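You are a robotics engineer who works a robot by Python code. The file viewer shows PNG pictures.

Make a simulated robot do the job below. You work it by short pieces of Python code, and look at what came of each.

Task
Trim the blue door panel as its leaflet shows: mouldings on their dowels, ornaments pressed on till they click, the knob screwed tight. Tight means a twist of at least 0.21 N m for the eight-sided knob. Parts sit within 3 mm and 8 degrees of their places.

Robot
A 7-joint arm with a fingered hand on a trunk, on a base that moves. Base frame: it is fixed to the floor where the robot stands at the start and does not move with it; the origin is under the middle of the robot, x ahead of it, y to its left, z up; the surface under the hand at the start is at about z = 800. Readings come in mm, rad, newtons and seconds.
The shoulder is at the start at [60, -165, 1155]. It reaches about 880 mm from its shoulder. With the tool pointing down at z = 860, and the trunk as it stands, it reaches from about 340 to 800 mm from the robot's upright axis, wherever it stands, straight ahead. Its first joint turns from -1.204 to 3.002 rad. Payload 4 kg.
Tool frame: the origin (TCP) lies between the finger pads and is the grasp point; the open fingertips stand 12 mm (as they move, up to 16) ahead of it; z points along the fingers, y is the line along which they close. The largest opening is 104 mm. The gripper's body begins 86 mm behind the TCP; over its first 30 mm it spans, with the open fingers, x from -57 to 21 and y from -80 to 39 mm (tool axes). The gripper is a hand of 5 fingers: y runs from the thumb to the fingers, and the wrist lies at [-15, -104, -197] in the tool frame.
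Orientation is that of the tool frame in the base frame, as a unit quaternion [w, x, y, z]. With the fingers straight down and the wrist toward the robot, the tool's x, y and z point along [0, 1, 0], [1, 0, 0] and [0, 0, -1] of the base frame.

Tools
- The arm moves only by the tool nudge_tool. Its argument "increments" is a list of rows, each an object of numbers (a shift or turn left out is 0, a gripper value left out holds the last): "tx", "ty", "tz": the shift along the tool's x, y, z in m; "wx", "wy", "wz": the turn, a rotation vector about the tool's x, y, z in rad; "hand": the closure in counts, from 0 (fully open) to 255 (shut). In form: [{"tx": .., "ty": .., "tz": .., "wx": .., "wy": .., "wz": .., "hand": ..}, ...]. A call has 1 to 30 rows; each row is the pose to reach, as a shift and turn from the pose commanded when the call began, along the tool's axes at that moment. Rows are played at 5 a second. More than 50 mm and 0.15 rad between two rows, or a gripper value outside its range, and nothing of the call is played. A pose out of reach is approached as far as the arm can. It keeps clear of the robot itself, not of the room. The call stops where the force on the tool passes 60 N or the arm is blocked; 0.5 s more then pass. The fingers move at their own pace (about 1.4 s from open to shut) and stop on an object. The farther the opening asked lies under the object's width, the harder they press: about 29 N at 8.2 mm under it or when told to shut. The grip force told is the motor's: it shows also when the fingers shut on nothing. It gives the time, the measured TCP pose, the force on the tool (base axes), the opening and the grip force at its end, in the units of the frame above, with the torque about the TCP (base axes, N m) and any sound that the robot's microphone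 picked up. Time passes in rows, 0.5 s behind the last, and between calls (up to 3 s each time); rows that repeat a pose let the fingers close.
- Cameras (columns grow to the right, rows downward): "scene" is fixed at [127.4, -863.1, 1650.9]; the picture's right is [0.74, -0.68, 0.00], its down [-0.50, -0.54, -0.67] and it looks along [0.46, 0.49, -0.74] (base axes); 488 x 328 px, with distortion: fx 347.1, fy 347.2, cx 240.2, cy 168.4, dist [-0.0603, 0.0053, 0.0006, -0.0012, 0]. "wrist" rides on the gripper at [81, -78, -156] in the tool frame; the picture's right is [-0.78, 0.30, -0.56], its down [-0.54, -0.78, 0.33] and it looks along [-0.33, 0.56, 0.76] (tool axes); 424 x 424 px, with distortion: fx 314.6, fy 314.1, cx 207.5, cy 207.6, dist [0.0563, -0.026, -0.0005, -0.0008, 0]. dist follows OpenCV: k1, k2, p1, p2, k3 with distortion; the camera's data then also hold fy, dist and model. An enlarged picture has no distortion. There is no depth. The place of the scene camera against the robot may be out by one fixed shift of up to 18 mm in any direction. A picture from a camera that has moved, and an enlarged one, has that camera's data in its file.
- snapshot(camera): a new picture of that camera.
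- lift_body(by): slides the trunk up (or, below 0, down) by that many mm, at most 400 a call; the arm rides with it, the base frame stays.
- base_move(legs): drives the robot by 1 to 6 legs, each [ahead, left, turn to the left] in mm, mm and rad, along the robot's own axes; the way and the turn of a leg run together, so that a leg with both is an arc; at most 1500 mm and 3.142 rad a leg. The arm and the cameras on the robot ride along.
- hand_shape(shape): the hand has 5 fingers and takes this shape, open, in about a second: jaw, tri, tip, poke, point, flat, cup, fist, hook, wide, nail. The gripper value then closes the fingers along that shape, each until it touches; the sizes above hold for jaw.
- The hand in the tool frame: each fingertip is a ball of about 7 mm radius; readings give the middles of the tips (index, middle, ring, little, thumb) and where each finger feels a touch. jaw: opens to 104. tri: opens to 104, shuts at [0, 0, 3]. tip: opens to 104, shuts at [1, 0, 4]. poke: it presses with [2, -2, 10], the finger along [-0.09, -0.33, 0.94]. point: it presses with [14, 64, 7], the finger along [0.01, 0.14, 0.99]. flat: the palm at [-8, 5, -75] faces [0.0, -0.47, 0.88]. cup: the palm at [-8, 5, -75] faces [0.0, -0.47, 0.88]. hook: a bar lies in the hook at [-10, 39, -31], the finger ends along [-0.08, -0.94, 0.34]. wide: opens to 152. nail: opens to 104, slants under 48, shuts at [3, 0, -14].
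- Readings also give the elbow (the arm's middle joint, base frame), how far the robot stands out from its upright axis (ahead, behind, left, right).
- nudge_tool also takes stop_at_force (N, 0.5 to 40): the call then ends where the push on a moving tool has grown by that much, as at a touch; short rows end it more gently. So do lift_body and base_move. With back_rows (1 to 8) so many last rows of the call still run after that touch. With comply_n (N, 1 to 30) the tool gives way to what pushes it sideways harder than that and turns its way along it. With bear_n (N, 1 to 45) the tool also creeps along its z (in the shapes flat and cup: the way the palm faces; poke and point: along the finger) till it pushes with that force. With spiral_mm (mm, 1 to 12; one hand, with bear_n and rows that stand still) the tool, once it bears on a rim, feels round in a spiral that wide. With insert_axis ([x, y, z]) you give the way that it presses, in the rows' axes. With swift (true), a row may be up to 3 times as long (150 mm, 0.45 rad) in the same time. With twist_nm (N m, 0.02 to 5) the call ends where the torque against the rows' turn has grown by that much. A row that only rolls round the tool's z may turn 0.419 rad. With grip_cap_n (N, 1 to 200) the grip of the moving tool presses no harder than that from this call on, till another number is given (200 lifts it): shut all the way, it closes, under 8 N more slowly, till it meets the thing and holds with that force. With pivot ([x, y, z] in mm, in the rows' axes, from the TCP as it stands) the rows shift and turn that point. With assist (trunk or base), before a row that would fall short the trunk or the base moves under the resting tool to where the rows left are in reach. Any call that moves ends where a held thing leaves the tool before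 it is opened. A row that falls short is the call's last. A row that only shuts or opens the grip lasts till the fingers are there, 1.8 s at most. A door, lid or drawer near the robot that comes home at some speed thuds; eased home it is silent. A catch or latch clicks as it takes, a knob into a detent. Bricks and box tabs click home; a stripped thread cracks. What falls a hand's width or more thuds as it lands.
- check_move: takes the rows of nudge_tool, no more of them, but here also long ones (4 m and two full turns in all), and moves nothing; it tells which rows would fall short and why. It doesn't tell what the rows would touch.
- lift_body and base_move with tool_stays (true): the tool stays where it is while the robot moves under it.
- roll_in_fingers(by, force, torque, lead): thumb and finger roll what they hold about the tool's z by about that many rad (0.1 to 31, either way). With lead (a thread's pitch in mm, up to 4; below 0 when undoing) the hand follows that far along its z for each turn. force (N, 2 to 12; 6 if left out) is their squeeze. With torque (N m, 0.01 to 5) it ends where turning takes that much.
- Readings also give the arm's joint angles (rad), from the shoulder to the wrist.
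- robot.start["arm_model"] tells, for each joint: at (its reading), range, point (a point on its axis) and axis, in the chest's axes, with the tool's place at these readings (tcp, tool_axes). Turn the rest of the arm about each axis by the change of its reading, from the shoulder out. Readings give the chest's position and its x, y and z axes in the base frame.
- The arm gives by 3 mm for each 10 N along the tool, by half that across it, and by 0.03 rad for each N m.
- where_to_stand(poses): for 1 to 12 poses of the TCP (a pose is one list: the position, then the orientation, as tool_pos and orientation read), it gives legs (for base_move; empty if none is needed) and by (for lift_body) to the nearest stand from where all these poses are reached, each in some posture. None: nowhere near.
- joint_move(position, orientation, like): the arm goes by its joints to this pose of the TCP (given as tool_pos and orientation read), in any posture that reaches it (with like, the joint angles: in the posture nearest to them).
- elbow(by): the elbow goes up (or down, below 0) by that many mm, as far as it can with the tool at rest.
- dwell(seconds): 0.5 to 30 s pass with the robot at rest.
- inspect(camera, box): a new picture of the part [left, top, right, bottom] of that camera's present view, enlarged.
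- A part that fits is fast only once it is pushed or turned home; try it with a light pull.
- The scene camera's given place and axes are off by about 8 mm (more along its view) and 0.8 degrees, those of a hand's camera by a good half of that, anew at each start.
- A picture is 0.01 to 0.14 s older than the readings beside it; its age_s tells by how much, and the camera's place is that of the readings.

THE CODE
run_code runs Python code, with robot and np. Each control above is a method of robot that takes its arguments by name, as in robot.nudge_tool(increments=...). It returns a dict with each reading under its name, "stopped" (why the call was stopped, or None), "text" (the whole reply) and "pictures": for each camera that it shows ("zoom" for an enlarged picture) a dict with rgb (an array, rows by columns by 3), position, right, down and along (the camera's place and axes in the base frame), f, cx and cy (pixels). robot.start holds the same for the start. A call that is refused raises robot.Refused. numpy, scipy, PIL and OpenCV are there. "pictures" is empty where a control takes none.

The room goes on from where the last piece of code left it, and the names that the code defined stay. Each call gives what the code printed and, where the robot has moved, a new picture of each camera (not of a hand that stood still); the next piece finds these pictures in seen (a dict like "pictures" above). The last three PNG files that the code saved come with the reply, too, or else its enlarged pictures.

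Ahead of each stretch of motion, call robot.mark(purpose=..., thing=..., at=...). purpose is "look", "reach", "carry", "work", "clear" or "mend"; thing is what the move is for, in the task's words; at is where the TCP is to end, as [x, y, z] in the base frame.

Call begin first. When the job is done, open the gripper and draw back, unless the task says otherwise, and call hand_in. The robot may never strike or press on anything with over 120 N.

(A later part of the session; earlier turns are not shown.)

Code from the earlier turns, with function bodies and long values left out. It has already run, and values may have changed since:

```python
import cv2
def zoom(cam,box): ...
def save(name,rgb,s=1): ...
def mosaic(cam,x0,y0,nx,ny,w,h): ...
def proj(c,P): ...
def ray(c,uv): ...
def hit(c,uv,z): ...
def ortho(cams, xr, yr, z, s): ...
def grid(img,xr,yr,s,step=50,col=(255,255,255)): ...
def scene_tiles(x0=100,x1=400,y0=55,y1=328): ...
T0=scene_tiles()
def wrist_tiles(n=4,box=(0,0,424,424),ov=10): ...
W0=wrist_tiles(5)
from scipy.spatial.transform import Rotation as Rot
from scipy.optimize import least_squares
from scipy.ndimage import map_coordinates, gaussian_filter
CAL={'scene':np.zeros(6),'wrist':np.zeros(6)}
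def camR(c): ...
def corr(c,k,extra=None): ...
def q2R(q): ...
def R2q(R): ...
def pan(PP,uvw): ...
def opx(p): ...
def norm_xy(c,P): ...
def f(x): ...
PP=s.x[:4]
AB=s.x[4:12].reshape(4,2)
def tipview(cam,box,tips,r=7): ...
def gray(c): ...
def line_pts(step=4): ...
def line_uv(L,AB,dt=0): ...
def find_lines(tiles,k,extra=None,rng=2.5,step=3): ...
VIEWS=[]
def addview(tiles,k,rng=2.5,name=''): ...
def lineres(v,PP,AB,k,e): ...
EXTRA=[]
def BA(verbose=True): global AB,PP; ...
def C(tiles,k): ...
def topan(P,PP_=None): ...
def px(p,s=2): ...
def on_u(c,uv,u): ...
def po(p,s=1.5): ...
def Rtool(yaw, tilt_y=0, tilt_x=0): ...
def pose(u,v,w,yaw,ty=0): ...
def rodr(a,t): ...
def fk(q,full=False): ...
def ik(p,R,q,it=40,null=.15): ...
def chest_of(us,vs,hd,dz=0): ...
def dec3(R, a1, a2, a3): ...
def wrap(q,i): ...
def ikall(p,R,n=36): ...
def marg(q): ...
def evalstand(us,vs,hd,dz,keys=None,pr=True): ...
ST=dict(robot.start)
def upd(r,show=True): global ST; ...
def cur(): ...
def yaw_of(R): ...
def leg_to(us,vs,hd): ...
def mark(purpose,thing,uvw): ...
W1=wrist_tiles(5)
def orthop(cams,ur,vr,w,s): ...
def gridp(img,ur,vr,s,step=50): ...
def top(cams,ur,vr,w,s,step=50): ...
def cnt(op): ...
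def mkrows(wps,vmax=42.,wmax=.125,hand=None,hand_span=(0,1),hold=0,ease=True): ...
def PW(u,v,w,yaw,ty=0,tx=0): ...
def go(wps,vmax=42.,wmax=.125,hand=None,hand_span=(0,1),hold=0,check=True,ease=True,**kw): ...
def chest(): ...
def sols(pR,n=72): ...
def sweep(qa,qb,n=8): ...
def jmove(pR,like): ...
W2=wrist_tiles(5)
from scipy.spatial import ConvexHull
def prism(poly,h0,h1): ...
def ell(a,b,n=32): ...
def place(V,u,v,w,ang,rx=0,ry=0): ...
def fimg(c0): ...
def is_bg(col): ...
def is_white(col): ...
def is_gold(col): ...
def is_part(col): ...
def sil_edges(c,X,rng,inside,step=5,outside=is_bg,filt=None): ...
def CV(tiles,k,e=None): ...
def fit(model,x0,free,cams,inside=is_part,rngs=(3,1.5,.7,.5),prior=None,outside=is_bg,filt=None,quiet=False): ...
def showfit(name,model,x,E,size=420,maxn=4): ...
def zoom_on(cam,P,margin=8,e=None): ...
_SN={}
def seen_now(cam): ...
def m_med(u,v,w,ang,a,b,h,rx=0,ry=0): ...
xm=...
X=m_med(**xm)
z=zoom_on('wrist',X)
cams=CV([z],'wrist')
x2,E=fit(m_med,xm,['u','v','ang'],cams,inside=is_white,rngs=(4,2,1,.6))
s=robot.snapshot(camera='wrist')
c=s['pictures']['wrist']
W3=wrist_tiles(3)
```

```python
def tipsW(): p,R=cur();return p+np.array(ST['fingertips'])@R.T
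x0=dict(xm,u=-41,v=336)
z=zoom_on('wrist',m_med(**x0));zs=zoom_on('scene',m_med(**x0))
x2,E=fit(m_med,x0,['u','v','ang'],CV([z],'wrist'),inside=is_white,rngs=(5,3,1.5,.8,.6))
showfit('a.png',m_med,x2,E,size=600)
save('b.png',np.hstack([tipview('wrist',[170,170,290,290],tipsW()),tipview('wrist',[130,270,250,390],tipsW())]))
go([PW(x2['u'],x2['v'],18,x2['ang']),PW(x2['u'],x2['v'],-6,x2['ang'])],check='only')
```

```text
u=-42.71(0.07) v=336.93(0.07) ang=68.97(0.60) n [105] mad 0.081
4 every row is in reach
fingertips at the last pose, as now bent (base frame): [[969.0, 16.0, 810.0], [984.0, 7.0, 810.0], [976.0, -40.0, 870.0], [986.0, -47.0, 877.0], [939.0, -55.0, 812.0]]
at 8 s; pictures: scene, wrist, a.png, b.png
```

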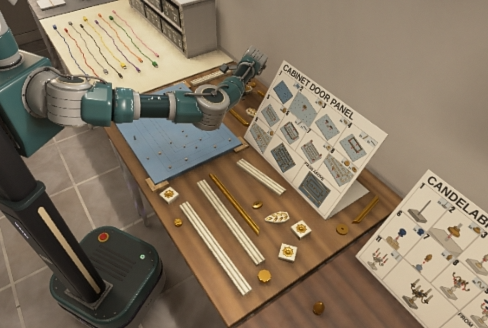

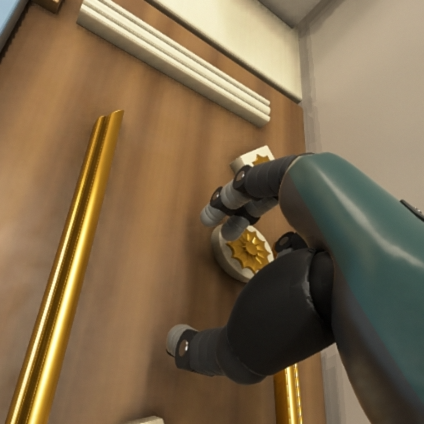

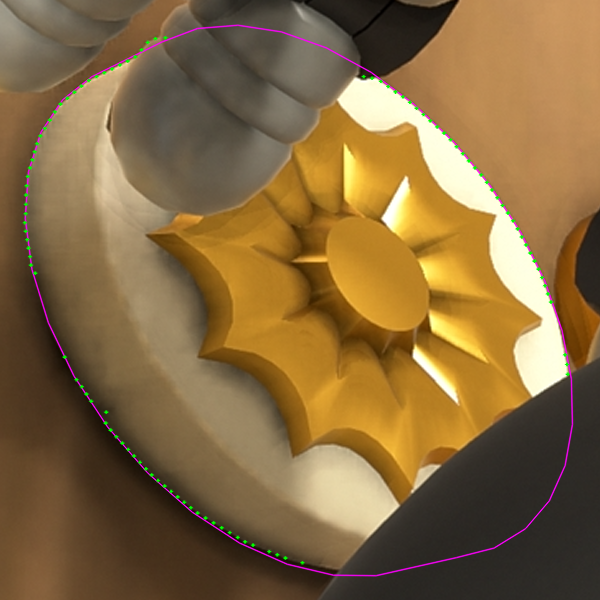

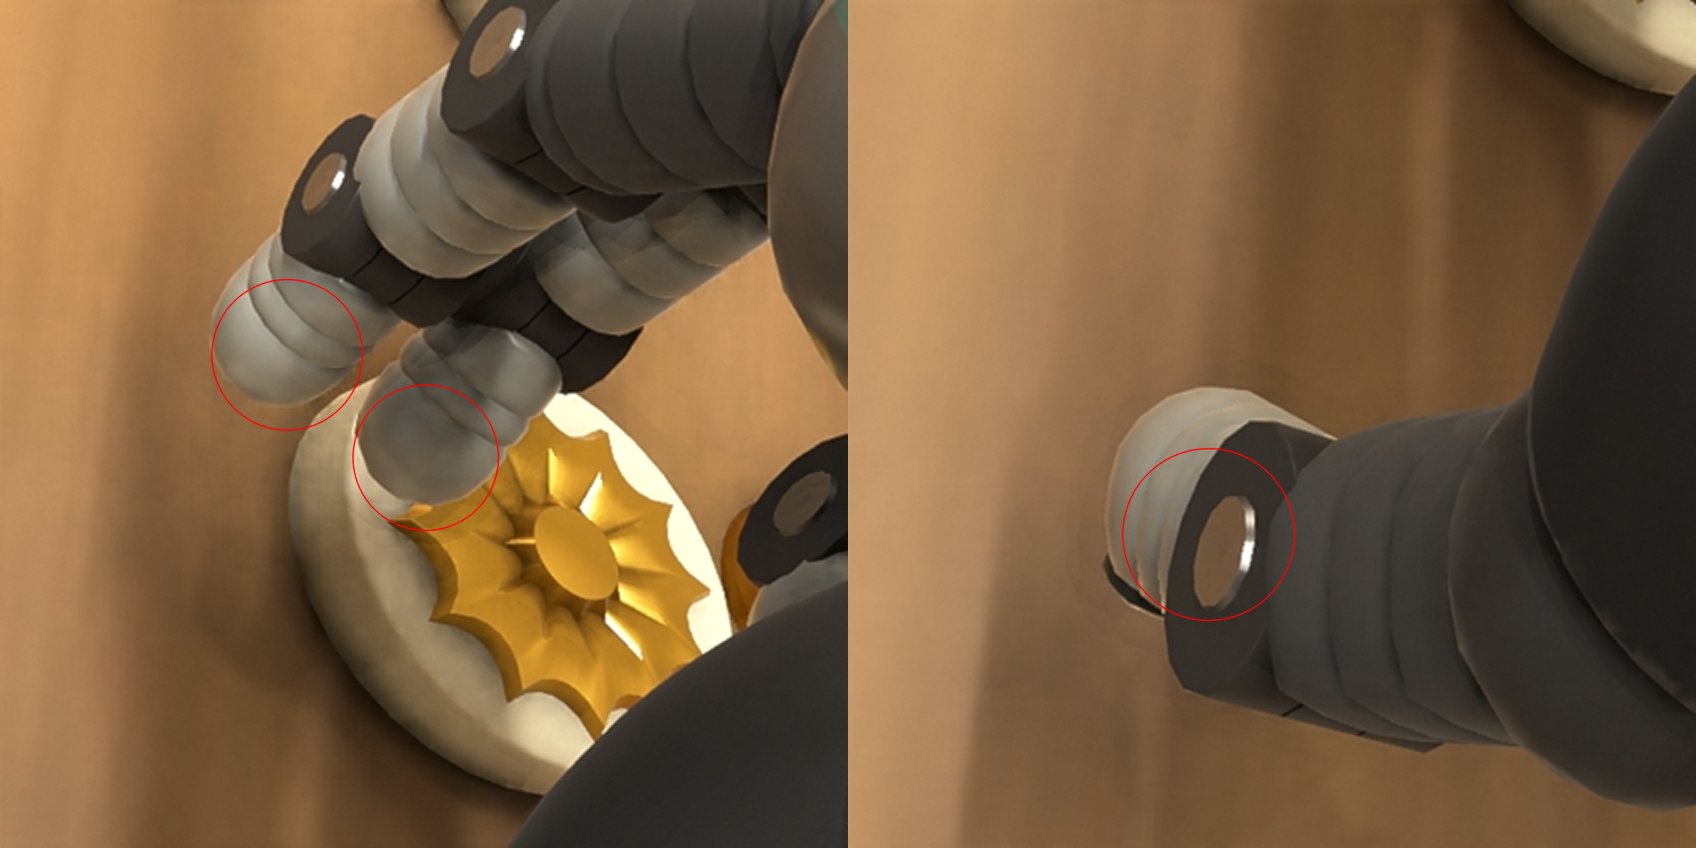

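```python
zt=zoom('wrist',[186,185,257,256])
def tipfit(zt,i,arc,r=6.6,k='wrist'):
    c=corr(zt,k);t=tipsW()[i];uv=proj(c,t);rr=r*c['f']/np.linalg.norm(t-c['position']);F=fimg(zt);P=[]
    for a in np.radians(np.arange(arc[0],arc[1],4)):
        n=np.array([np.cos(a),np.sin(a)]);ss=np.arange(rr*.55,rr*1.4,.25);pts=uv+ss[:,None]*n
        pr=np.stack([map_coordinates(F[ch],[pts[:,1],pts[:,0]],order=1) for ch in range(3)],1);g=np.linalg.norm(np.gradient(pr,axis=0),axis=1);P.append(pts[g.argmax()])
    P=np.array(P);s=least_squares(lambda x:np.linalg.norm(P-x[:2],axis=1)-x[2],[*uv,rr],loss='cauchy',f_scale=.5)
    print(i,'pred',uv,rr,'fit',s.x,'r mm',s.x[2]/rr*r);return s.x,P
im=cv2.resize(zt['rgb'],None,fx=2,fy=2,interpolation=cv2.INTER_CUBIC);TIPOBS=[]
for i,arc in((0,(20,215)),(1,(20,200))):
    x,P=tipfit(zt,i,arc)
    for p in P: cv2.circle(im,(int(p[0]*2),int(p[1]*2)),2,(0,255,0),-1)
    cv2.circle(im,(int(x[0]*2),int(x[1]*2)),int(x[2]*2),(255,0,0),1)
    TIPOBS.append(({a:b for a,b in zt.items() if a not in('rgb','g','fi')},tipsW()[i],x[:2]))
save('a.png',im)
def m_blk(u,v,w,ang,a,h,rx=0,ry=0): return place(prism([(a,a),(-a,a),(-a,-a),(a,-a)],0,h),u,v,w,ang,rx,ry)
def m_cyl(u,v,w,r,h,ang=0,rx=0,ry=0): return place(prism(ell(r,r),0,h),u,v,w,ang,rx,ry)
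cams=CV(W1,'wrist',VIEWS[2]['e'])+CV(W2,'wrist',VIEWS[4]['e'])+CV(W3,'wrist')
xb,E=fit(m_blk,dict(u=-116,v=347,w=-16.7,ang=40,a=20,h=20),['u','v','ang','a','h'],cams,inside=is_white,rngs=(5,3,1.5,.8,.6));showfit('b.png',m_blk,xb,E)
xr_,E=fit(m_cyl,dict(u=-53,v=379,w=-16.7,r=11,h=12),['u','v','r','h'],cams[:25],inside=is_gold,rngs=(4,3,1.5,.8,.6));showfit('c.png',m_cyl,xr_,E)
```

```text
0 pred [146.044 209.431] 59.9307062549149 fit [144.168 190.656  63.15 ] r mm 6.954480587041949
1 pred [262.922 296.136] 57.86297466604821 fit [267.53  275.353  61.628] r mm 7.029488591378991
u=-121.02(0.09) v=351.28(0.15) ang=41.65(0.18) a=20.51(0.06) h=16.55(0.19) n [12, 16, 73, 6, 27, 3, 4, 33, 1] mad 0.067
u=-55.32(0.09) v=385.64(0.22) r=11.20(0.12) h=10.46(0.35) n [40] mad 0.051
at 8 s; pictures: a.png, b.png, c.png
```

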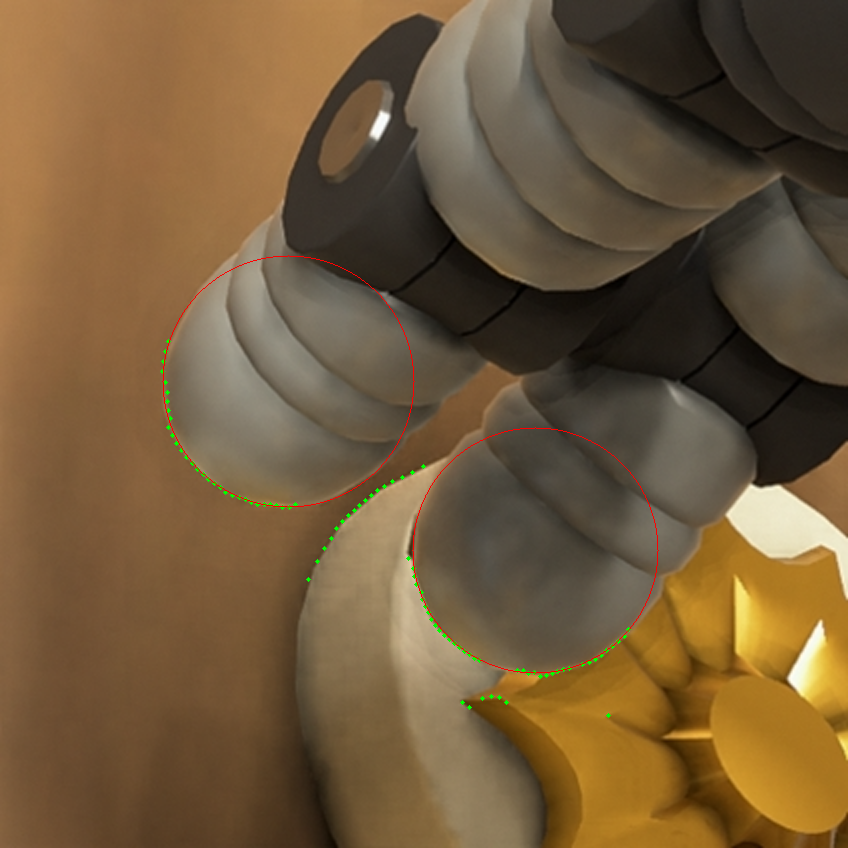

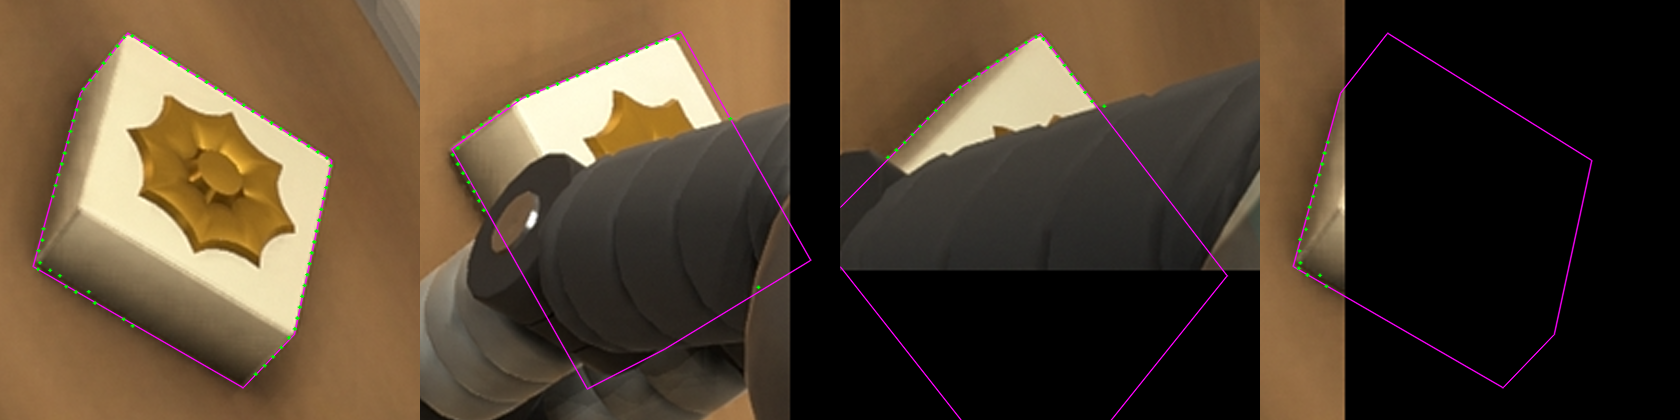

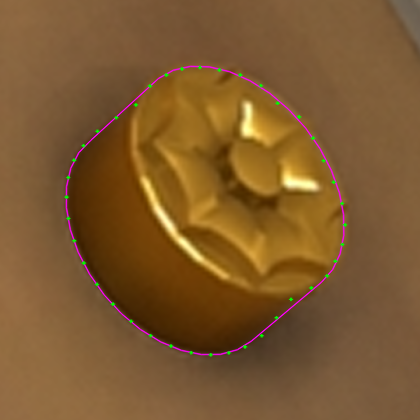

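```python
STAND=1
for v in VIEWS: v['stand']=1
VIEWS[1]['stand']=0
SO={0:np.zeros(3),1:np.zeros(3)}
SIG_E=np.r_[.3,.3,.3,.001,.001,.001]
def tipres(K): return np.concatenate([(proj(corr(c,K),t)-uv)/(c['f']/np.linalg.norm(t-c['position']))/.3 for c,t,uv in TIPOBS])
def BA(verbose=True,last=4):
    global PP,AB
    wv=[v for v in VIEWS if v['k']=='wrist'];so=[s for s in SO if s!=STAND];n0=24+3*len(so)
    def PPs(P,s,x): 
        if s==STAND: return P
        j=24+3*so.index(s);return P+[x[j],x[j+1],0,x[j+2]]
    def f(x):
        P=x[:4];ab=x[4:12].reshape(4,2);K={'scene':x[12:18],'wrist':x[18:24]};r=[];j=0
        for v in VIEWS:
            e=np.zeros(6);Pv=P
            if v['k']=='wrist': e=x[n0+6*j:n0+6+6*j];j+=1;r.append(e/SIG_E);Pv=PPs(P,v['stand'],x)
            q=lineres(v,Pv,ab,K[v['k']],e)/.1;q=np.sign(q)*np.sqrt(2*np.log1p(q*q/2));r.append(q*min(1,np.sqrt(60/max(1,len(q)))))
        r+=[K['scene'][:3]/12,K['scene'][3:]/.01,K['wrist'][:3]/3,K['wrist'][3:]/.005,[(P[2]-818)/8],tipres(K['wrist']),(x[24:n0].reshape(-1,3)/[2,2,.003]).ravel()]
        for g in EXTRA: r.append(g(P,ab,K))
        return np.concatenate(r)
    x=np.r_[PP,AB.ravel(),CAL['scene'],CAL['wrist'],np.concatenate([SO[s] for s in so]),np.concatenate([v['e'] for v in wv])]
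    s=least_squares(f,x,x_scale='jac');x=s.x
    PP=x[:4];AB=x[4:12].reshape(4,2);CAL['scene']=x[12:18];CAL['wrist']=x[18:24];SO[STAND]=np.zeros(3)
    for j,s_ in enumerate(so): SO[s_]=x[24+3*j:27+3*j]
    for j,v in enumerate(wv): v['e']=x[n0+6*j:n0+6+6*j]
    if verbose:
        sd=np.sqrt(np.diag(np.linalg.inv(s.jac.T@s.jac)));k=[1,1,1,1e3,1e3,1e3]
        print('PP',PP,np.degrees(PP[3]).round(3),'sd',sd[:4]);print('AB',AB.ravel(),'SO',SO)
        print('wrist',CAL['wrist']*k,'sd',sd[18:24]*k,'tips',tipres(CAL['wrist'])*.3)
        for v in wv[-last:]:
            q=lineres(v,PPs(PP,v['stand'],x),AB,CAL[v['k']],v['e']);print(' ',v['name'],len(q),'mad %.3f'%np.median(np.abs(q)),v['e']*k)
BA()
cams=CV(W1,'wrist',VIEWS[2]['e'])+CV(W2,'wrist',VIEWS[4]['e'])
xm,E=fit(m_med,xm,['u','v','w','ang','a','b','h'],cams,inside=is_white,rngs=(4,2,1,.6))
x2,E=fit(m_med,dict(xm,u=x2['u'],v=x2['v'],ang=x2['ang']),['u','v','ang'],CV([z],'wrist'),inside=is_white,rngs=(4,3,1.5,.8,.6))
x3,E=fit(m_med,x2,['u','v','ang','w'],CV([z],'wrist'),inside=is_white,rngs=(1.5,.8,.6))
upd(ST);
```

```text
PP [615.759 -16.352 818.507  -0.152] -8.73 sd [0.98  0.543 1.654 0.003]
AB [198.568 128.617 172.479 102.503 134.384  69.438 120.353  55.149] SO {0: array([1.982, 0.35 , 0.002]), 1: array([0., 0., 0.])}
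wrist [-0.116 -4.211  2.129  0.341 -2.08   0.187] sd [0.36  0.515 1.56  2.047 1.407 2.554] tips [ 0.407 -0.058 -0.358  0.112]
   521 mad 0.021 [ 0.227 -0.102 -0.343  0.26   0.325  0.244]
  base 481 mad 0.013 [-0.179  0.001  0.556  0.508 -0.211 -0.408]
  wayin 214 mad 0.016 [-0.097  0.004 -0.207 -0.624 -0.28   0.117]
u=-5.38(0.11) v=288.27(0.53) w=-17.00(0.72) ang=74.21(0.76) a=28.99(0.21) b=21.93(0.10) h=10.79(0.53) n [29, 58, 44, 13, 40] mad 0.026
u=-44.30(0.05) v=339.36(0.06) ang=70.42(0.48) n [110] mad 0.023
u=-44.42(0.16) v=339.53(0.22) ang=70.62(0.51) w=-17.25(0.31) n [108] mad 0.015
t=8.1 pan [ -7.95 285.95  20.89] yaw 74.72 tilt [0. 0.] F [-0.1, 1.0, -0.5] T [-0.02, -0.02, 0.01] w 61.0 g 0.0 stop: None
   > joints allow a turn about the tool's z of: [2.793, -0.524]
at 8 s; pictures: none, as the robot has not moved
```

```python
U,V,Y=x2['u'],x2['v'],x2['ang']
mark('reach','oval ornament (medallion)',[U,V,-5])
go([PW(U+2,V-3,19,Y),PW(U,V,2,Y)],vmax=25,hand=cnt(57),check=False)
z=zoom_on('wrist',m_med(**x2))
x2,E=fit(m_med,x2,['u','v','ang'],CV([z],'wrist'),inside=is_white,rngs=(4,2,1,.6))
if len(E) and len(E[0][1])>40 and np.hypot(x2['u']-U,x2['v']-V)<3:
    go([PW(x2['u'],x2['v'],-10,Y)],vmax=2,check=False,stop_at_force=2,ease=False);print(ST['text'])
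```

```text
t=10.0 pan [-45.06 343.18   1.09] yaw 70.49 tilt [ 0.11 -0.03] F [0.5, 0.1, -1.0] T [-0.03, 0.02, -0.01] w 56.8 g 0.1 stop: None
   > joints allow a turn about the tool's z of: [2.094, 0.0]
u=-46.09(0.04) v=340.37(0.04) ang=70.81(0.29) n [166] mad 0.028
t=11.9 pan [-46.15 341.7   -7.61] yaw 70.49 tilt [ 0.11 -0.03] F [0.6, 0.6, 1.1] T [0.02, -0.01, 0.02] w 57.0 g 0.1 stop: stopped in row 6: the force on the tool changed by as much as was asked; the commanded pose now lies on the row's line, as far along as the tool got
   > touch: [-, [-12.6, 35.3, 12.4], -, -, -]
   > joints allow a turn about the tool's z of: [2.094, 0.0]
   > stopped in row 6: the force on the tool changed by as much as was asked; the commanded pose now lies on the row's line, as far along as the tool got
clock: 11.9
tool_pos: [960.5, -22.6, 810.9]
orientation: [-0.001, 0.244, 0.97, 0.0]
wrist_force: [0.6, 0.6, 1.1]
torque: [0.02, -0.01, 0.02]
width: 57.0
gripper_force: 0.1
shape: tri
fingertips: [[8.6, 35.5, 3.7], [-9.0, 36.0, 4.1], [-24.7, -7.6, -54.9], [-36.8, -8.0, -61.5], [0.0, -36.0, 3.0]]
touch: [-, [-12.6, 35.3, 12.4], -, -, -]
joint angles: [1.276, 0.463, -1.056, 0.262, 1.721, -1.068, -1.131]
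elbow: [607.7, -143.8, 1073.6]
joints allow a turn about the tool's z of: [2.094, 0.0]
trunk travel left (down, up): [-648.0, 262.0]
robot x, y, heading: [156.3, 1.8, 0.376]
stands out: [800.0, 240.0, 240.0, 457.0]
chest position: [163.2, -2.4, 1153.2]
chest axes: [[0.9291, 0.3699, -0.0034], [-0.3699, 0.9291, 0.0031], [0.0043, -0.0017, 1.0]]
stopped in row 6: the force on the tool changed by as much as was asked; the commanded pose now lies on the row's line, as far along as the tool got
at 12 s; pictures: scene, wrist, 169_zoom.png
```

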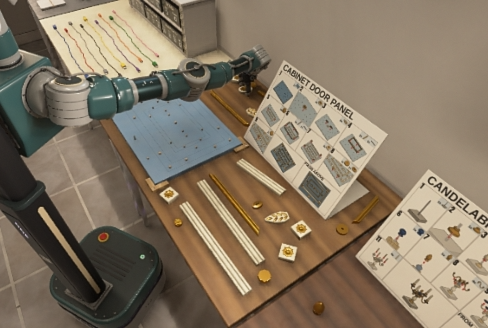

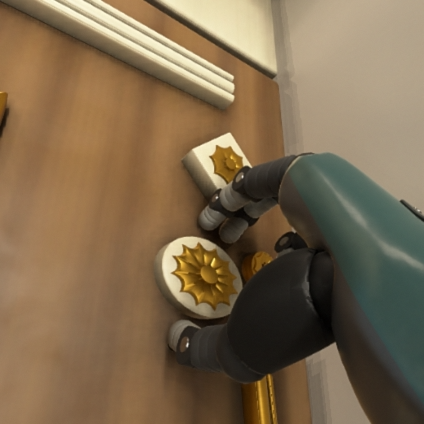

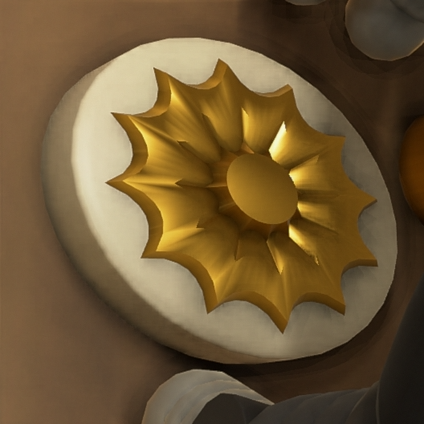

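```python
def rel(du=0,dv=0,dw=0,dyaw=0):
    p,R=cur();return (pan(PP,topan(p)+[du,dv,dw]),Rot.from_euler('z',dyaw,degrees=True).as_matrix()@R)
def row(pR,**k):
    p0,Rc=cur();y=np.r_[Rc.T@(pR[0]-p0)/1e3,Rot.from_matrix(Rc.T@pR[1]).as_rotvec()];return dict(zip(['tx','ty','tz','wx','wy','wz'],map(float,y)),**k)
z=zoom_on('wrist',m_med(**x2));x2,E=fit(m_med,x2,['u','v','ang','w'],CV([z],'wrist'),inside=is_white,rngs=(4,2,1,.6))
r1=row(rel(0,-1,1.5))
upd(robot.nudge_tool(increments=[r1,dict(r1,hand=cnt(30))]));print(ST['fingertips'])
z=zoom_on('wrist',m_med(**x2));x3,E=fit(m_med,x2,['u','v','ang'],CV([z],'wrist'),inside=is_white,rngs=(4,2,1,.6))
x4,E=fit(m_med,x3,['u','v','ang','w','rx','ry'],CV([z],'wrist'),inside=is_white,rngs=(1,.6)) if x3.update(rx=0,ry=0) is None else 0
showfit('a.png',m_med,x4,E,size=600)
```

```text
u=-45.14(0.08) v=339.36(0.12) ang=70.85(0.30) w=-16.99(0.20) n [145] mad 0.022
t=14.1 pan [-45.26 337.18  -5.11] yaw 70.49 tilt [ 0.08 -0.14] F [0.3, -0.1, -0.3] T [0.01, 0.02, -0.02] w 35.6 g 19.5 stop: None
   > touch: [[8.1, 20.5, 3.4], [-8.0, 22.1, 3.8], -, -, [-1.5, -20.3, 3.5]]
   > joints allow a turn about the tool's z of: [2.094, 0.0]
[[9.1, 24.5, 4.6], [-8.5, 27.0, 4.1], [-25.4, -6.1, -65.3], [-36.7, -5.9, -70.0], [0.1, -26.4, 2.7]]
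u=-45.29(0.08) v=340.73(0.05) ang=72.93(0.50) n [90] mad 0.052
u=-44.64(0.46) v=339.89(0.74) ang=71.69(1.38) w=-15.41(1.22) rx=0.35(1.48) ry=0.62(1.15) n [90] mad 0.008
at 14 s; pictures: scene, wrist, a.png
```

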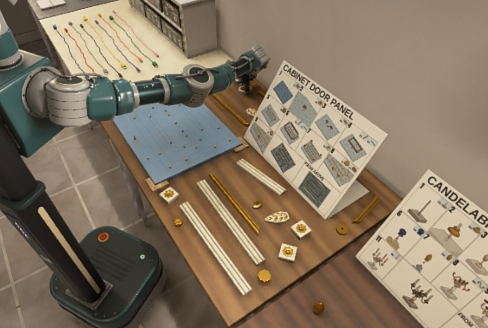

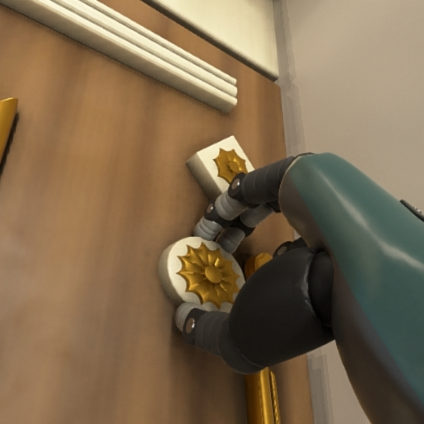

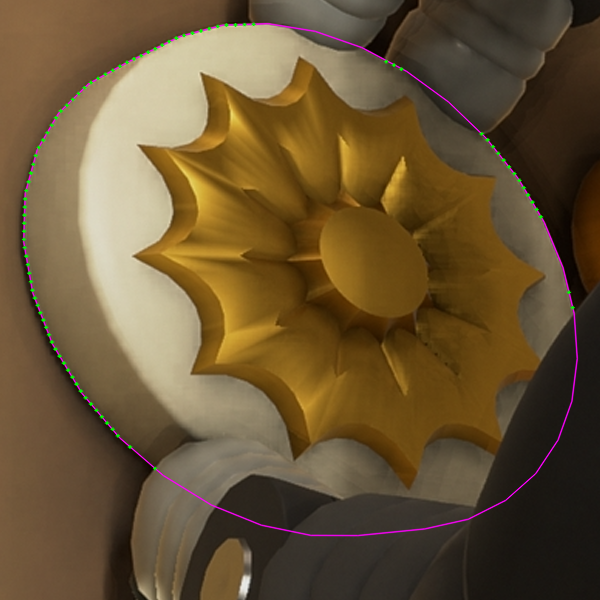

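```python
def Rpan(): a=PP[3];return np.array([[np.sin(a),np.cos(a),0],[-np.cos(a),np.sin(a),0],[0,0,1]])
def part_T(x): return pan(PP,[x['u'],x['v'],x['w']]),Rpan()@Rot.from_euler('z',x['ang'],degrees=True).as_matrix()@Rot.from_euler('xy',[x.get('rx',0),x.get('ry',0)],degrees=True).as_matrix()
def T_part(x,p,R):
    e=Rot.from_matrix(Rpan().T@R).as_euler('xyz',degrees=True);u,v,w=topan(p);return dict(x,u=u,v=v,w=w,ang=e[2],rx=e[0],ry=e[1])
def set_held(x,e=None):
    global HELD
    p,R=tool_true(e);pp,Rp=part_T(x);HELD=(R.T@(pp-p),R.T@Rp,dict(x));print('in hand',HELD[0].round(2),Rot.from_matrix(np.diag([1,-1,-1.])@HELD[1]).as_euler('xyz',degrees=True).round(2))
def tool_true(e=None):
    p,R=cur()
    if e is None: return p,R
    c=seen_now('wrist');a=corr(c,'wrist');b=corr(c,'wrist',e);D=camR(b)@camR(a).T
    return b['position']+D@(p-a['position']),D@R
def held_now(e=None): p,R=tool_true(e);return T_part(HELD[2],p+R@HELD[0],R@HELD[1])
def tool_for(u,v,w,ang,level=False):
    pp,Rp=part_T(dict(u=u,v=v,w=w,ang=ang));R=Rp@HELD[1].T
    if level: R=Rtool(yaw_of(R))
    return pp-R@HELD[0],R
set_held(dict(x4,rx=0,ry=0))
wps=[rel(0,-4,22),PW(-30,240,45,55),tool_for(0,0,24,0,True)]
print(topan(wps[-1][0]),yaw_of(wps[-1][1]))
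go(wps+[tool_for(0,0,0,0,True)],check='only')
```

```text
in hand [-2.77  0.35 10.3 ] [   0.14   -0.09 -178.8 ]
[-2.778 -0.289 34.296] -1.2000395545298943
14 every row is in reach
fingertips at the last pose, as now bent (base frame): [[643.0, -7.0, 824.0], [642.0, -24.0, 824.0], [606.0, -35.0, 892.0], [604.0, -47.0, 897.0], [591.0, -7.0, 824.0]]
at 14 s; pictures: scene, wrist
```

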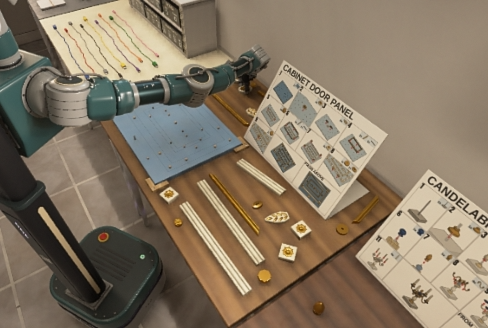

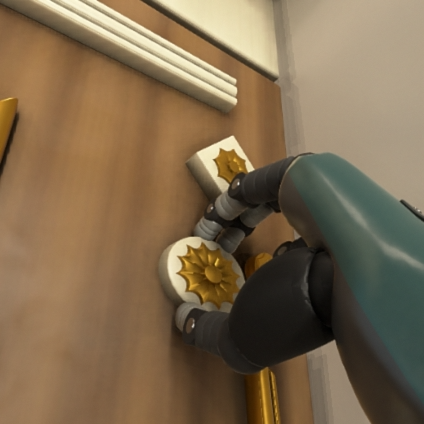

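```python
mark('carry','oval ornament (medallion)',[0,0,10])
go(wps,check=False);print(ST['joint angles'],ST['fingertips'])
W4=wrist_tiles(4);v=addview(W4,'wrist',rng=5,name='med hover');v['stand']=STAND
EXTRA=[lambda P,ab,K: np.array([(P[2]-816.0)/1.5])]
BA()
save('a.png',top(CV(W4,'wrist',v['e']),(-230,130),(-120,160),0,3))
```

```text
t=18.1 pan [-5.55  0.91 32.69] yaw -1.25 tilt [-0.24  0.1 ] F [0.5, 0.5, 0.7] T [-0.01, 0.04, -0.01] w 35.5 g 18.9 stop: None
   > touch: [[7.7, 20.1, 4.2], [-7.9, 22.5, 4.0], -, -, [-0.6, -21.0, 3.0]]
   > joints allow a turn about the tool's z of: [1.047, -4.712]
[0.916, 0.988, -1.265, 2.37, 0.51, -1.808, 1.765] [[8.0, 25.7, 4.0], [-8.0, 25.1, 3.6], [-24.9, -4.6, -65.1], [-37.0, -4.7, -70.2], [0.1, -26.4, 2.7]]
PP [616.368 -16.772 818.117  -0.152] -8.695 sd [0.535 0.49  0.773 0.003]
AB [198.396 128.556 172.324 102.461 134.261  69.413 120.211  55.135] SO {0: array([1.346, 0.349, 0.002]), 1: array([0., 0., 0.])}
wrist [-0.055 -3.912  2.854  1.015 -2.262 -0.203] sd [0.328 0.469 0.949 1.902 1.225 2.347] tips [ 0.388 -0.198 -0.334  0.015]
   521 mad 0.021 [ 0.227 -0.111 -0.33   0.081  0.315  0.168]
  base 481 mad 0.013 [-0.137 -0.032  0.737  0.453  0.239 -0.483]
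  wayin 214 mad 0.018 [ 0.017  0.128 -0.193 -1.074  0.018 -0.143]
  med hover 368 mad 0.013 [-0.162  0.161 -0.211  0.151 -0.757  0.417]
at 18 s; pictures: scene, wrist, a.png
```

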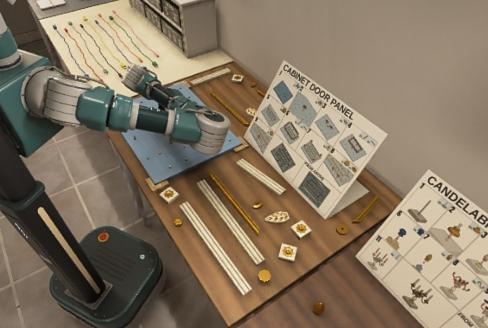

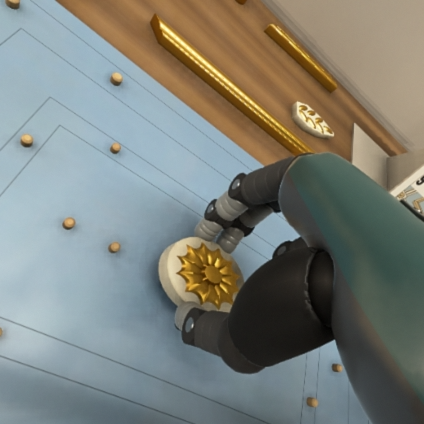

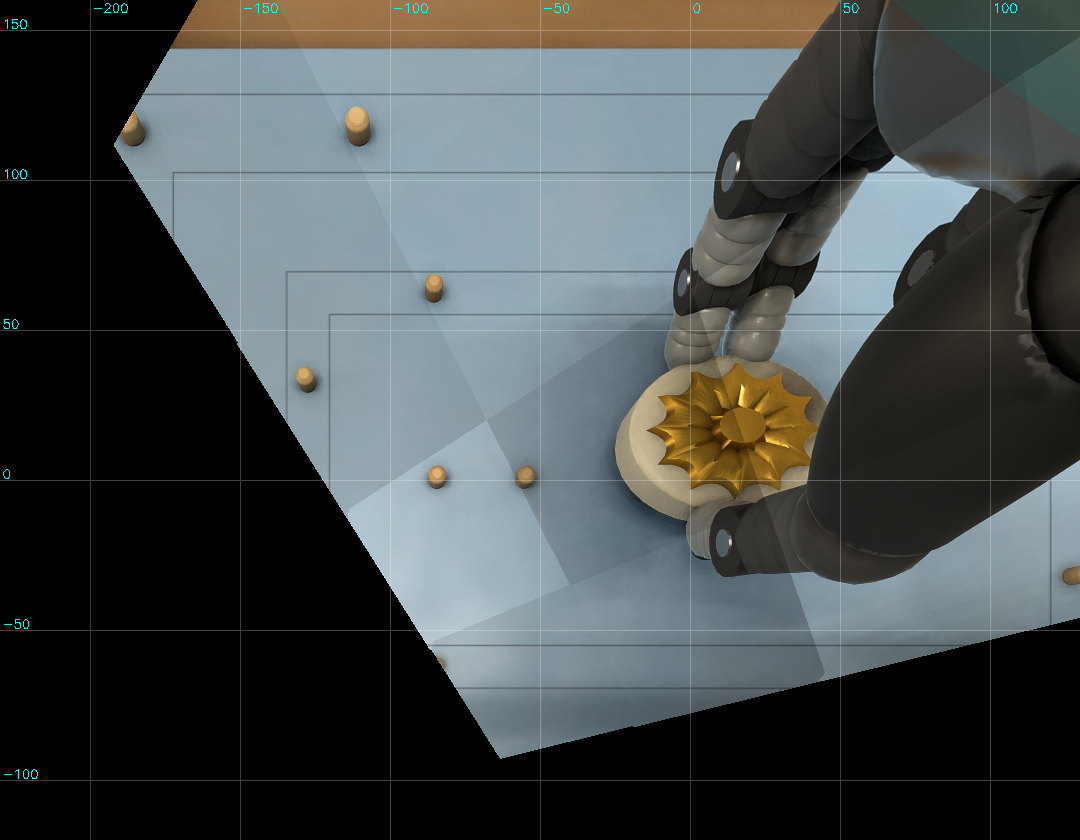

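```python
def is_blue(col): r,g,b=col;return b>r+4 and g>r and max(col)>25
def is_wood(col): r,g,b=col;return r>b+6
def m_dow(u,v,r,h,c=1.,w=0): return place(np.vstack([prism(ell(r,r,24),0,h-c),prism(ell(r-c,r-c,24),h,h)[:24]]),u,v,w,0)
def standcams(tiles,v):
    cs=CV(tiles,'wrist',v['e']);so=SO[v['stand']]
    if v['stand']!=STAND:
        D=Rot.from_euler('z',-so[2]).as_matrix()
        for c in cs:
            c['position']=PP[:3]+D@(c['position']-PP[:3]-[so[0],so[1],0])
            for k in('right','down','along'): c[k]=D@c[k]
    return cs
cams=standcams(W0,VIEWS[1])+standcams(W1,VIEWS[2])+standcams(W2,VIEWS[4])+standcams(W4,VIEWS[5])
DW={}
for n,(u,v_,r) in dict(c=(0,0,4),l1=(55,0,3),l2=(84,0,3),l1m=(-55,0,3),l2m=(-84,0,3),gl=(86,62,3),glm=(-86,62,3),gs=(127,32,3),gs2=(127,-32,3),gsm=(-127,32,3),ros=(153,0,3),wl=(111,115,4),wlm=(-111,115,4),ws=(185,55,4),ws2=(185,-55,4),b=(185,115,4),bm=(-185,115,4),b2=(185,-115,4)).items():
    print(n,end=' ');DW[n],E=fit(m_dow,dict(u=u,v=v_,r=r,h=7,c=1.),['u','v','r','h'],cams,inside=is_wood,outside=is_blue,rngs=(2.5,1.5,.7,.5))
    if n=='wlm': showfit('a.png',m_dow,DW[n],E,size=300)
e=VIEWS[5]['e'];xh=held_now(e);print({k:round(v,2) for k,v in xh.items()})
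z=zoom_on('wrist',m_med(**xh))
x5,E=fit(m_med,xh,['u','v','ang','w','rx','ry'],CV([z],'wrist',e),inside=is_white,outside=is_blue,rngs=(2,1,.6),prior=dict(w=1,rx=2,ry=2));showfit('b.png',m_med,x5,E,size=600)
```

```text
c no edges
l1 u=55.10(0.06) v=-0.02(0.06) r=3.00(0.05) h=5.56(0.20) n [28, 27, 26, 15] mad 0.056
l2 u=84.16(0.08) v=-0.05(0.08) r=2.99(0.06) h=5.54(0.28) n [26, 26] mad 0.051
l1m u=-55.35(0.11) v=-0.09(0.14) r=2.95(0.11) h=5.95(0.72) n [12, 28] mad 0.013
l2m u=-84.37(0.08) v=-0.08(0.19) r=2.96(0.12) h=5.99(0.85) n [28] mad 0.014
gl u=85.13(0.08) v=62.06(0.09) r=2.97(0.07) h=5.92(0.35) n [18, 8, 26] mad 0.052
glm u=-85.33(0.05) v=62.12(0.06) r=3.00(0.04) h=5.70(0.21) n [26, 19, 10, 30] mad 0.044
gs u=127.23(0.08) v=32.03(0.08) r=3.01(0.07) h=5.56(0.28) n [18, 26] mad 0.024
gs2 u=127.30(0.08) v=-32.12(0.06) r=2.97(0.05) h=5.80(0.14) n [26, 32, 17] mad 0.055
gsm u=-127.40(0.09) v=31.99(0.17) r=2.96(0.09) h=5.89(0.49) n [30] mad 0.010
ros u=153.28(0.08) v=-0.08(0.06) r=3.01(0.06) h=5.71(0.19) n [22, 12, 5, 23] mad 0.033
wl u=110.17(0.08) v=115.16(0.12) r=3.95(0.08) h=5.77(0.33) n [24, 26] mad 0.050
wlm u=-110.36(0.05) v=115.22(0.06) r=3.98(0.04) h=5.77(0.18) n [26, 28, 6, 9, 30] mad 0.037
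ws u=185.36(0.07) v=55.05(0.08) r=3.98(0.06) h=5.71(0.26) n [26, 26] mad 0.022
ws2 u=185.37(0.10) v=-55.23(0.23) r=3.97(0.15) h=5.55(0.88) n [24] mad 0.015
b u=185.39(0.12) v=115.02(0.25) r=3.89(0.16) h=6.08(0.48) n [22] mad 0.017
bm u=-185.40(0.09) v=115.21(0.06) r=3.95(0.05) h=5.92(0.21) n [13, 28, 30, 9, 16] mad 0.040
b2 u=185.38(0.10) v=-115.34(0.21) r=3.96(0.13) h=5.83(1.19) n [25] mad 0.010
{'u': np.float64(-3.32), 'v': np.float64(0.24), 'w': np.float64(22.73), 'ang': np.float64(-0.08), 'a': 28.99, 'b': 21.93, 'h': 10.79, 'rx': np.float64(0.23), 'ry': np.float64(-0.27)}
u=-3.54(0.46) v=0.86(0.51) ang=-0.02(1.25) w=20.89(0.95) rx=-0.52(1.19) ry=1.32(0.90) n [102] mad 0.014
at 18 s; pictures: a.png, b.png
```

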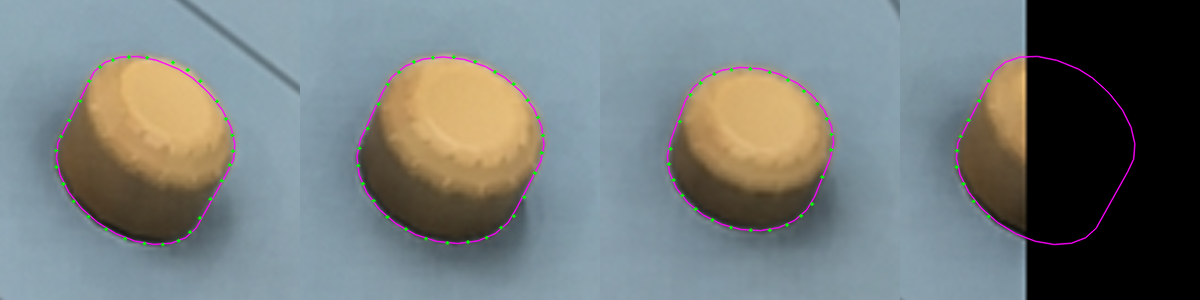

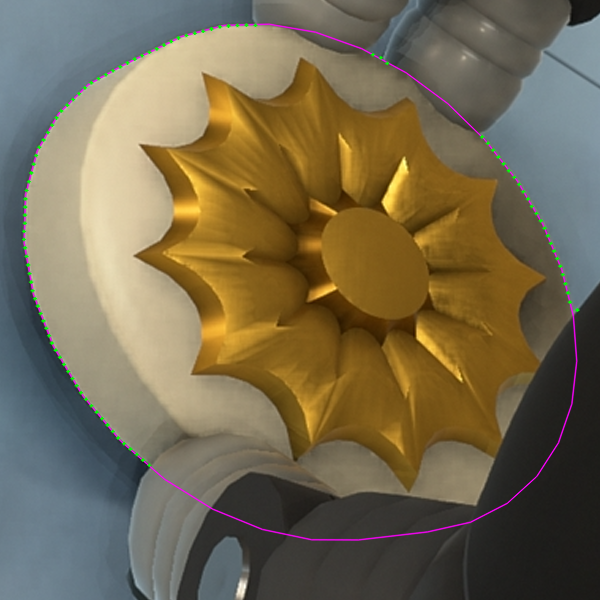

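```python
def viewfit(tiles,name='',rng=3):
    v={'k':'wrist','cam':{a:b for a,b in tiles[0].items() if a not in('rgb','g','fi')},'obs':find_lines(tiles,'wrist',rng=rng),'e':np.zeros(6),'name':name,'stand':STAND}
    if len(v['obs'])<10: print('few lines');return v
    def f(e):
        q=lineres(v,PP,AB,CAL['wrist'],e)/.1;q=np.sign(q)*np.sqrt(2*np.log1p(q*q/2));return np.r_[q*min(1,np.sqrt(60/len(q))),e/np.r_[.6,.6,.6,.0015,.0015,.0015]]
    v['e']=least_squares(f,np.zeros(6),x_scale='jac').x
    print('view',len(v['obs']),'mad %.3f'%np.median(np.abs(lineres(v,PP,AB,CAL['wrist'],v['e']))),v['e']*[1,1,1,1e3,1e3,1e3]);return v
def pr(x): print({k:round(float(v),2) for k,v in x.items()})
x5,E=fit(m_med,dict(xh,rx=0,ry=0),['u','v','ang','w'],CV([z],'wrist',e),inside=is_white,outside=is_blue,rngs=(2,1,.6))
set_held(x5,e)
mark('work','oval ornament (medallion)',[0,0,11])
go([rel(-x5['u'],-x5['v'],9.5-x5['w'])],vmax=12,check=False)
W=wrist_tiles(3);v=viewfit(W);pr(held_now(v['e']))
```

```text
u=-3.01(0.16) v=1.26(0.27) ang=-1.27(0.69) w=19.97(0.47) n [101] mad 0.025
in hand [-3.05  1.36 13.06] [  -0.09    0.19 -179.98]
t=19.1 pan [-2.52 -1.87 22.58] yaw -1.12 tilt [-0.24  0.1 ] F [0.0, 0.3, -0.9] T [0.0, -0.01, 0.0] w 35.5 g 18.5 stop: None
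   > touch: [[8.0, 20.9, 4.1], [-7.5, 21.7, 3.7], -, -, [0.4, -20.3, 3.0]]
   > joints allow a turn about the tool's z of: [1.047, -4.712]
view 385 mad 0.014 [-0.439  0.167  0.328  0.101 -0.066  1.746]
{'u': 0.38, 'v': -0.62, 'w': 8.94, 'ang': -1.18, 'a': 28.99, 'b': 21.93, 'h': 10.79, 'rx': 0.04, 'ry': 0.01}
at 19 s; pictures: scene, wrist, 207_zoom.png, 208_zoom.png, 209_zoom.png
```

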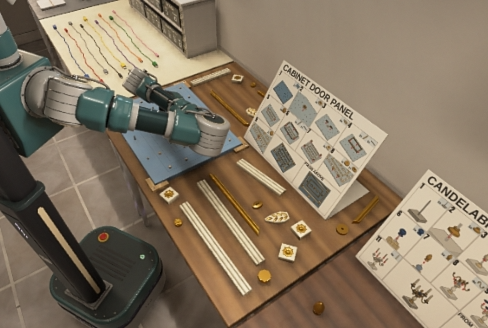

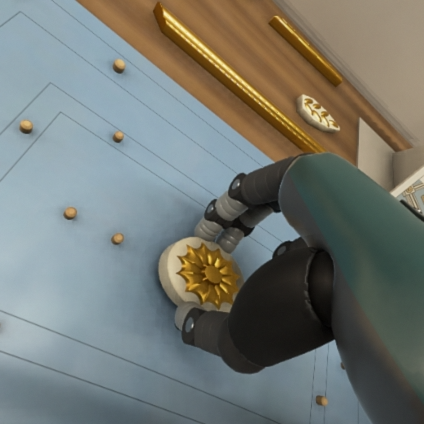

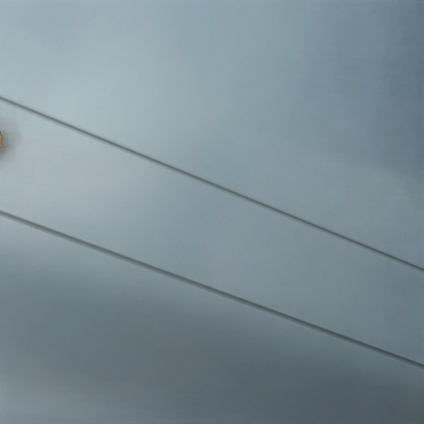

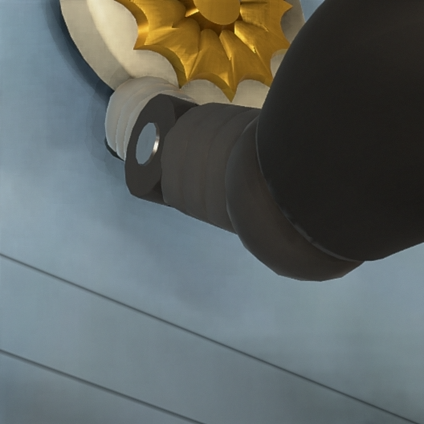

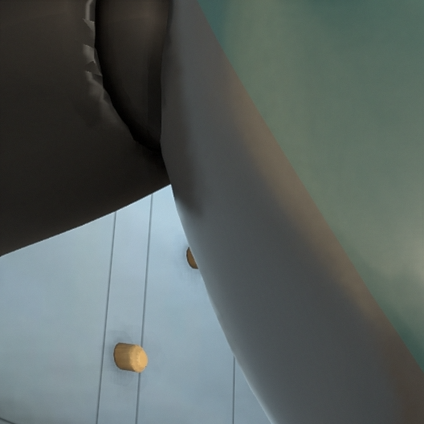

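```python
def quiet(): save('n.png',np.zeros((8,8,3),np.uint8))
xh=held_now(v['e'])
a=rel(-xh['u'],-xh['v'],-2,1.0);b=rel(-xh['u'],-xh['v'],-11,1.0)
go([a,b],vmax=2,check=False,ease=False,stop_at_force=4)
W=wrist_tiles(3);v=viewfit(W);pr(held_now(v['e']));quiet()
```

```text
t=21.1 pan [-3.14 -0.45 12.08] yaw -0.80 tilt [-0.16  0.01] F [-0.4, -1.6, -0.7] T [-0.04, 0.0, -0.03] w 35.6 g 17.1 stop: stopped in row 6: the force on the tool changed by as much as was asked; the commanded pose now lies on the row's line, as far along as the tool got
   > touch: [[7.6, 20.9, 4.2], [-8.0, 22.1, 4.3], -, -, [-0.8, -21.7, 3.2]]
   > joints allow a turn about the tool's z of: [1.047, -4.712]
   > heard: snap
   > stopped in row 6: the force on the tool changed by as much as was asked; the commanded pose now lies on the row's line, as far along as the tool got
view 369 mad 0.014 [-0.348  0.538  0.116  1.666  0.458 -0.178]
{'u': -0.06, 'v': 0.75, 'w': -1.32, 'ang': -0.73, 'a': 28.99, 'b': 21.93, 'h': 10.79, 'rx': 0.0, 'ry': 0.03}
at 21 s; pictures: scene, wrist, n.png
```

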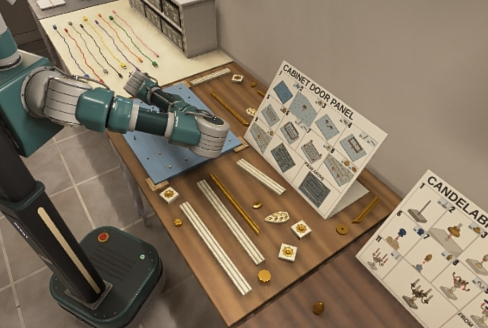

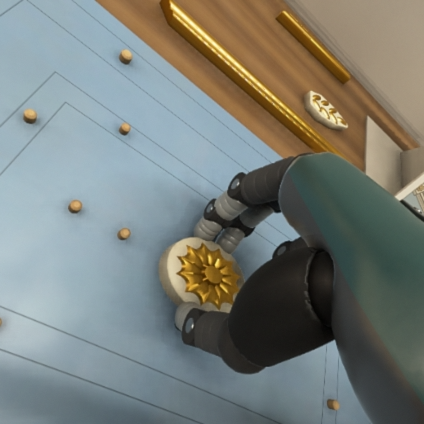

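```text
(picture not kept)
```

```python
xh=held_now(v['e']);z=zoom_on('wrist',m_med(**xh));cs=CV([z],'wrist',v['e'])
xa,E=fit(m_med,dict(xh,rx=0,ry=0),['u','v','ang','w'],cs,inside=is_white,outside=is_blue,rngs=(2,1,.6))
xa,E=fit(m_med,dict(xh,rx=0,ry=0,w=0),['u','v','ang'],cs,inside=is_white,outside=is_blue,rngs=(2,1,.6))
xa,E=fit(m_med,dict(xa,u=0,v=0,w=0),['ang','a','b','h'],cs,inside=is_white,outside=is_blue,rngs=(2,1,.6))
showfit('a.png',m_med,xa,E,size=500)
r1=row(rel(0,0,1.5));upd(robot.nudge_tool(increments=[r1,r1,r1]))
```

```text
u=-0.47(0.16) v=-0.30(0.28) ang=0.28(0.69) w=0.59(0.46) n [104] mad 0.014
u=-0.28(0.05) v=0.05(0.06) ang=1.02(0.42) n [103] mad 0.031
ang=0.41(0.35) a=29.25(0.06) b=22.10(0.08) h=10.52(0.12) n [103] mad 0.016
t=22.0 pan [-1.8  -0.65 14.38] yaw -0.71 tilt [0. 0.] F [1.4, 0.6, -3.8] T [-0.03, -0.04, 0.01] w 35.2 g 18.0 stop: None
   > mean force: [0.91, 0.59, -3.83]
   > touch: [[7.8, 20.9, 4.1], [-7.8, 22.2, 4.3], -, -, [0.4, -19.6, 3.0]]
   > joints allow a turn about the tool's z of: [1.047, -4.712]
at 22 s; pictures: scene, wrist, a.png
```

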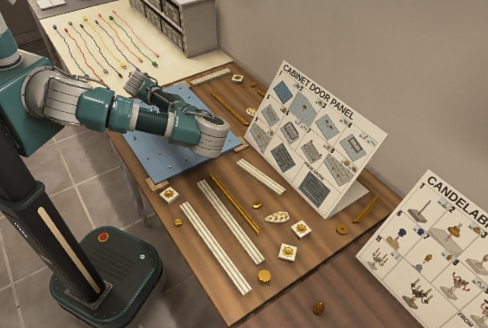

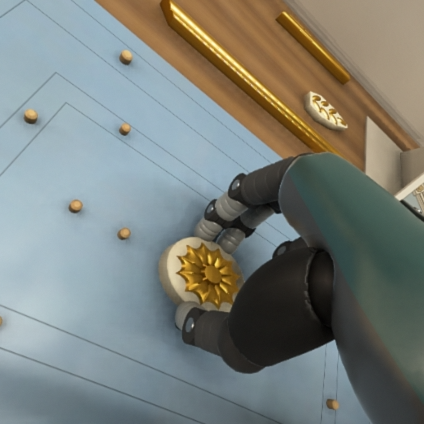

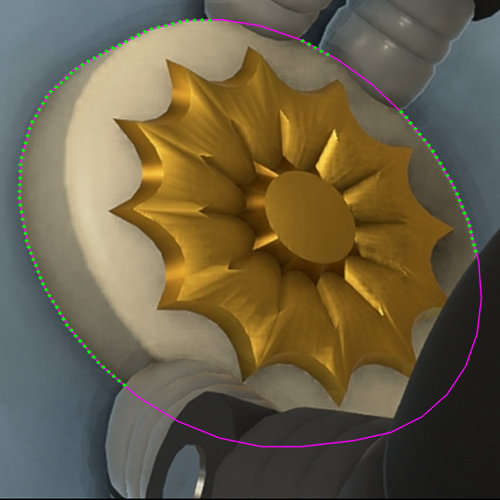

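```python
xm=dict(xa)
c0=standcams(W0,VIEWS[1]);c1=standcams(W1,VIEWS[2])
a=top(c0,(60,150),(240,305),-8,8,10);b=top(c1,(60,150),(240,305),-8,8,10)
save('a.png',np.hstack([a,b]))
save('b.png',top(CV(T0,'scene'),(480,560),(10,110),-8,7,10))
```

```text
at 22 s; pictures: a.png, b.png
```

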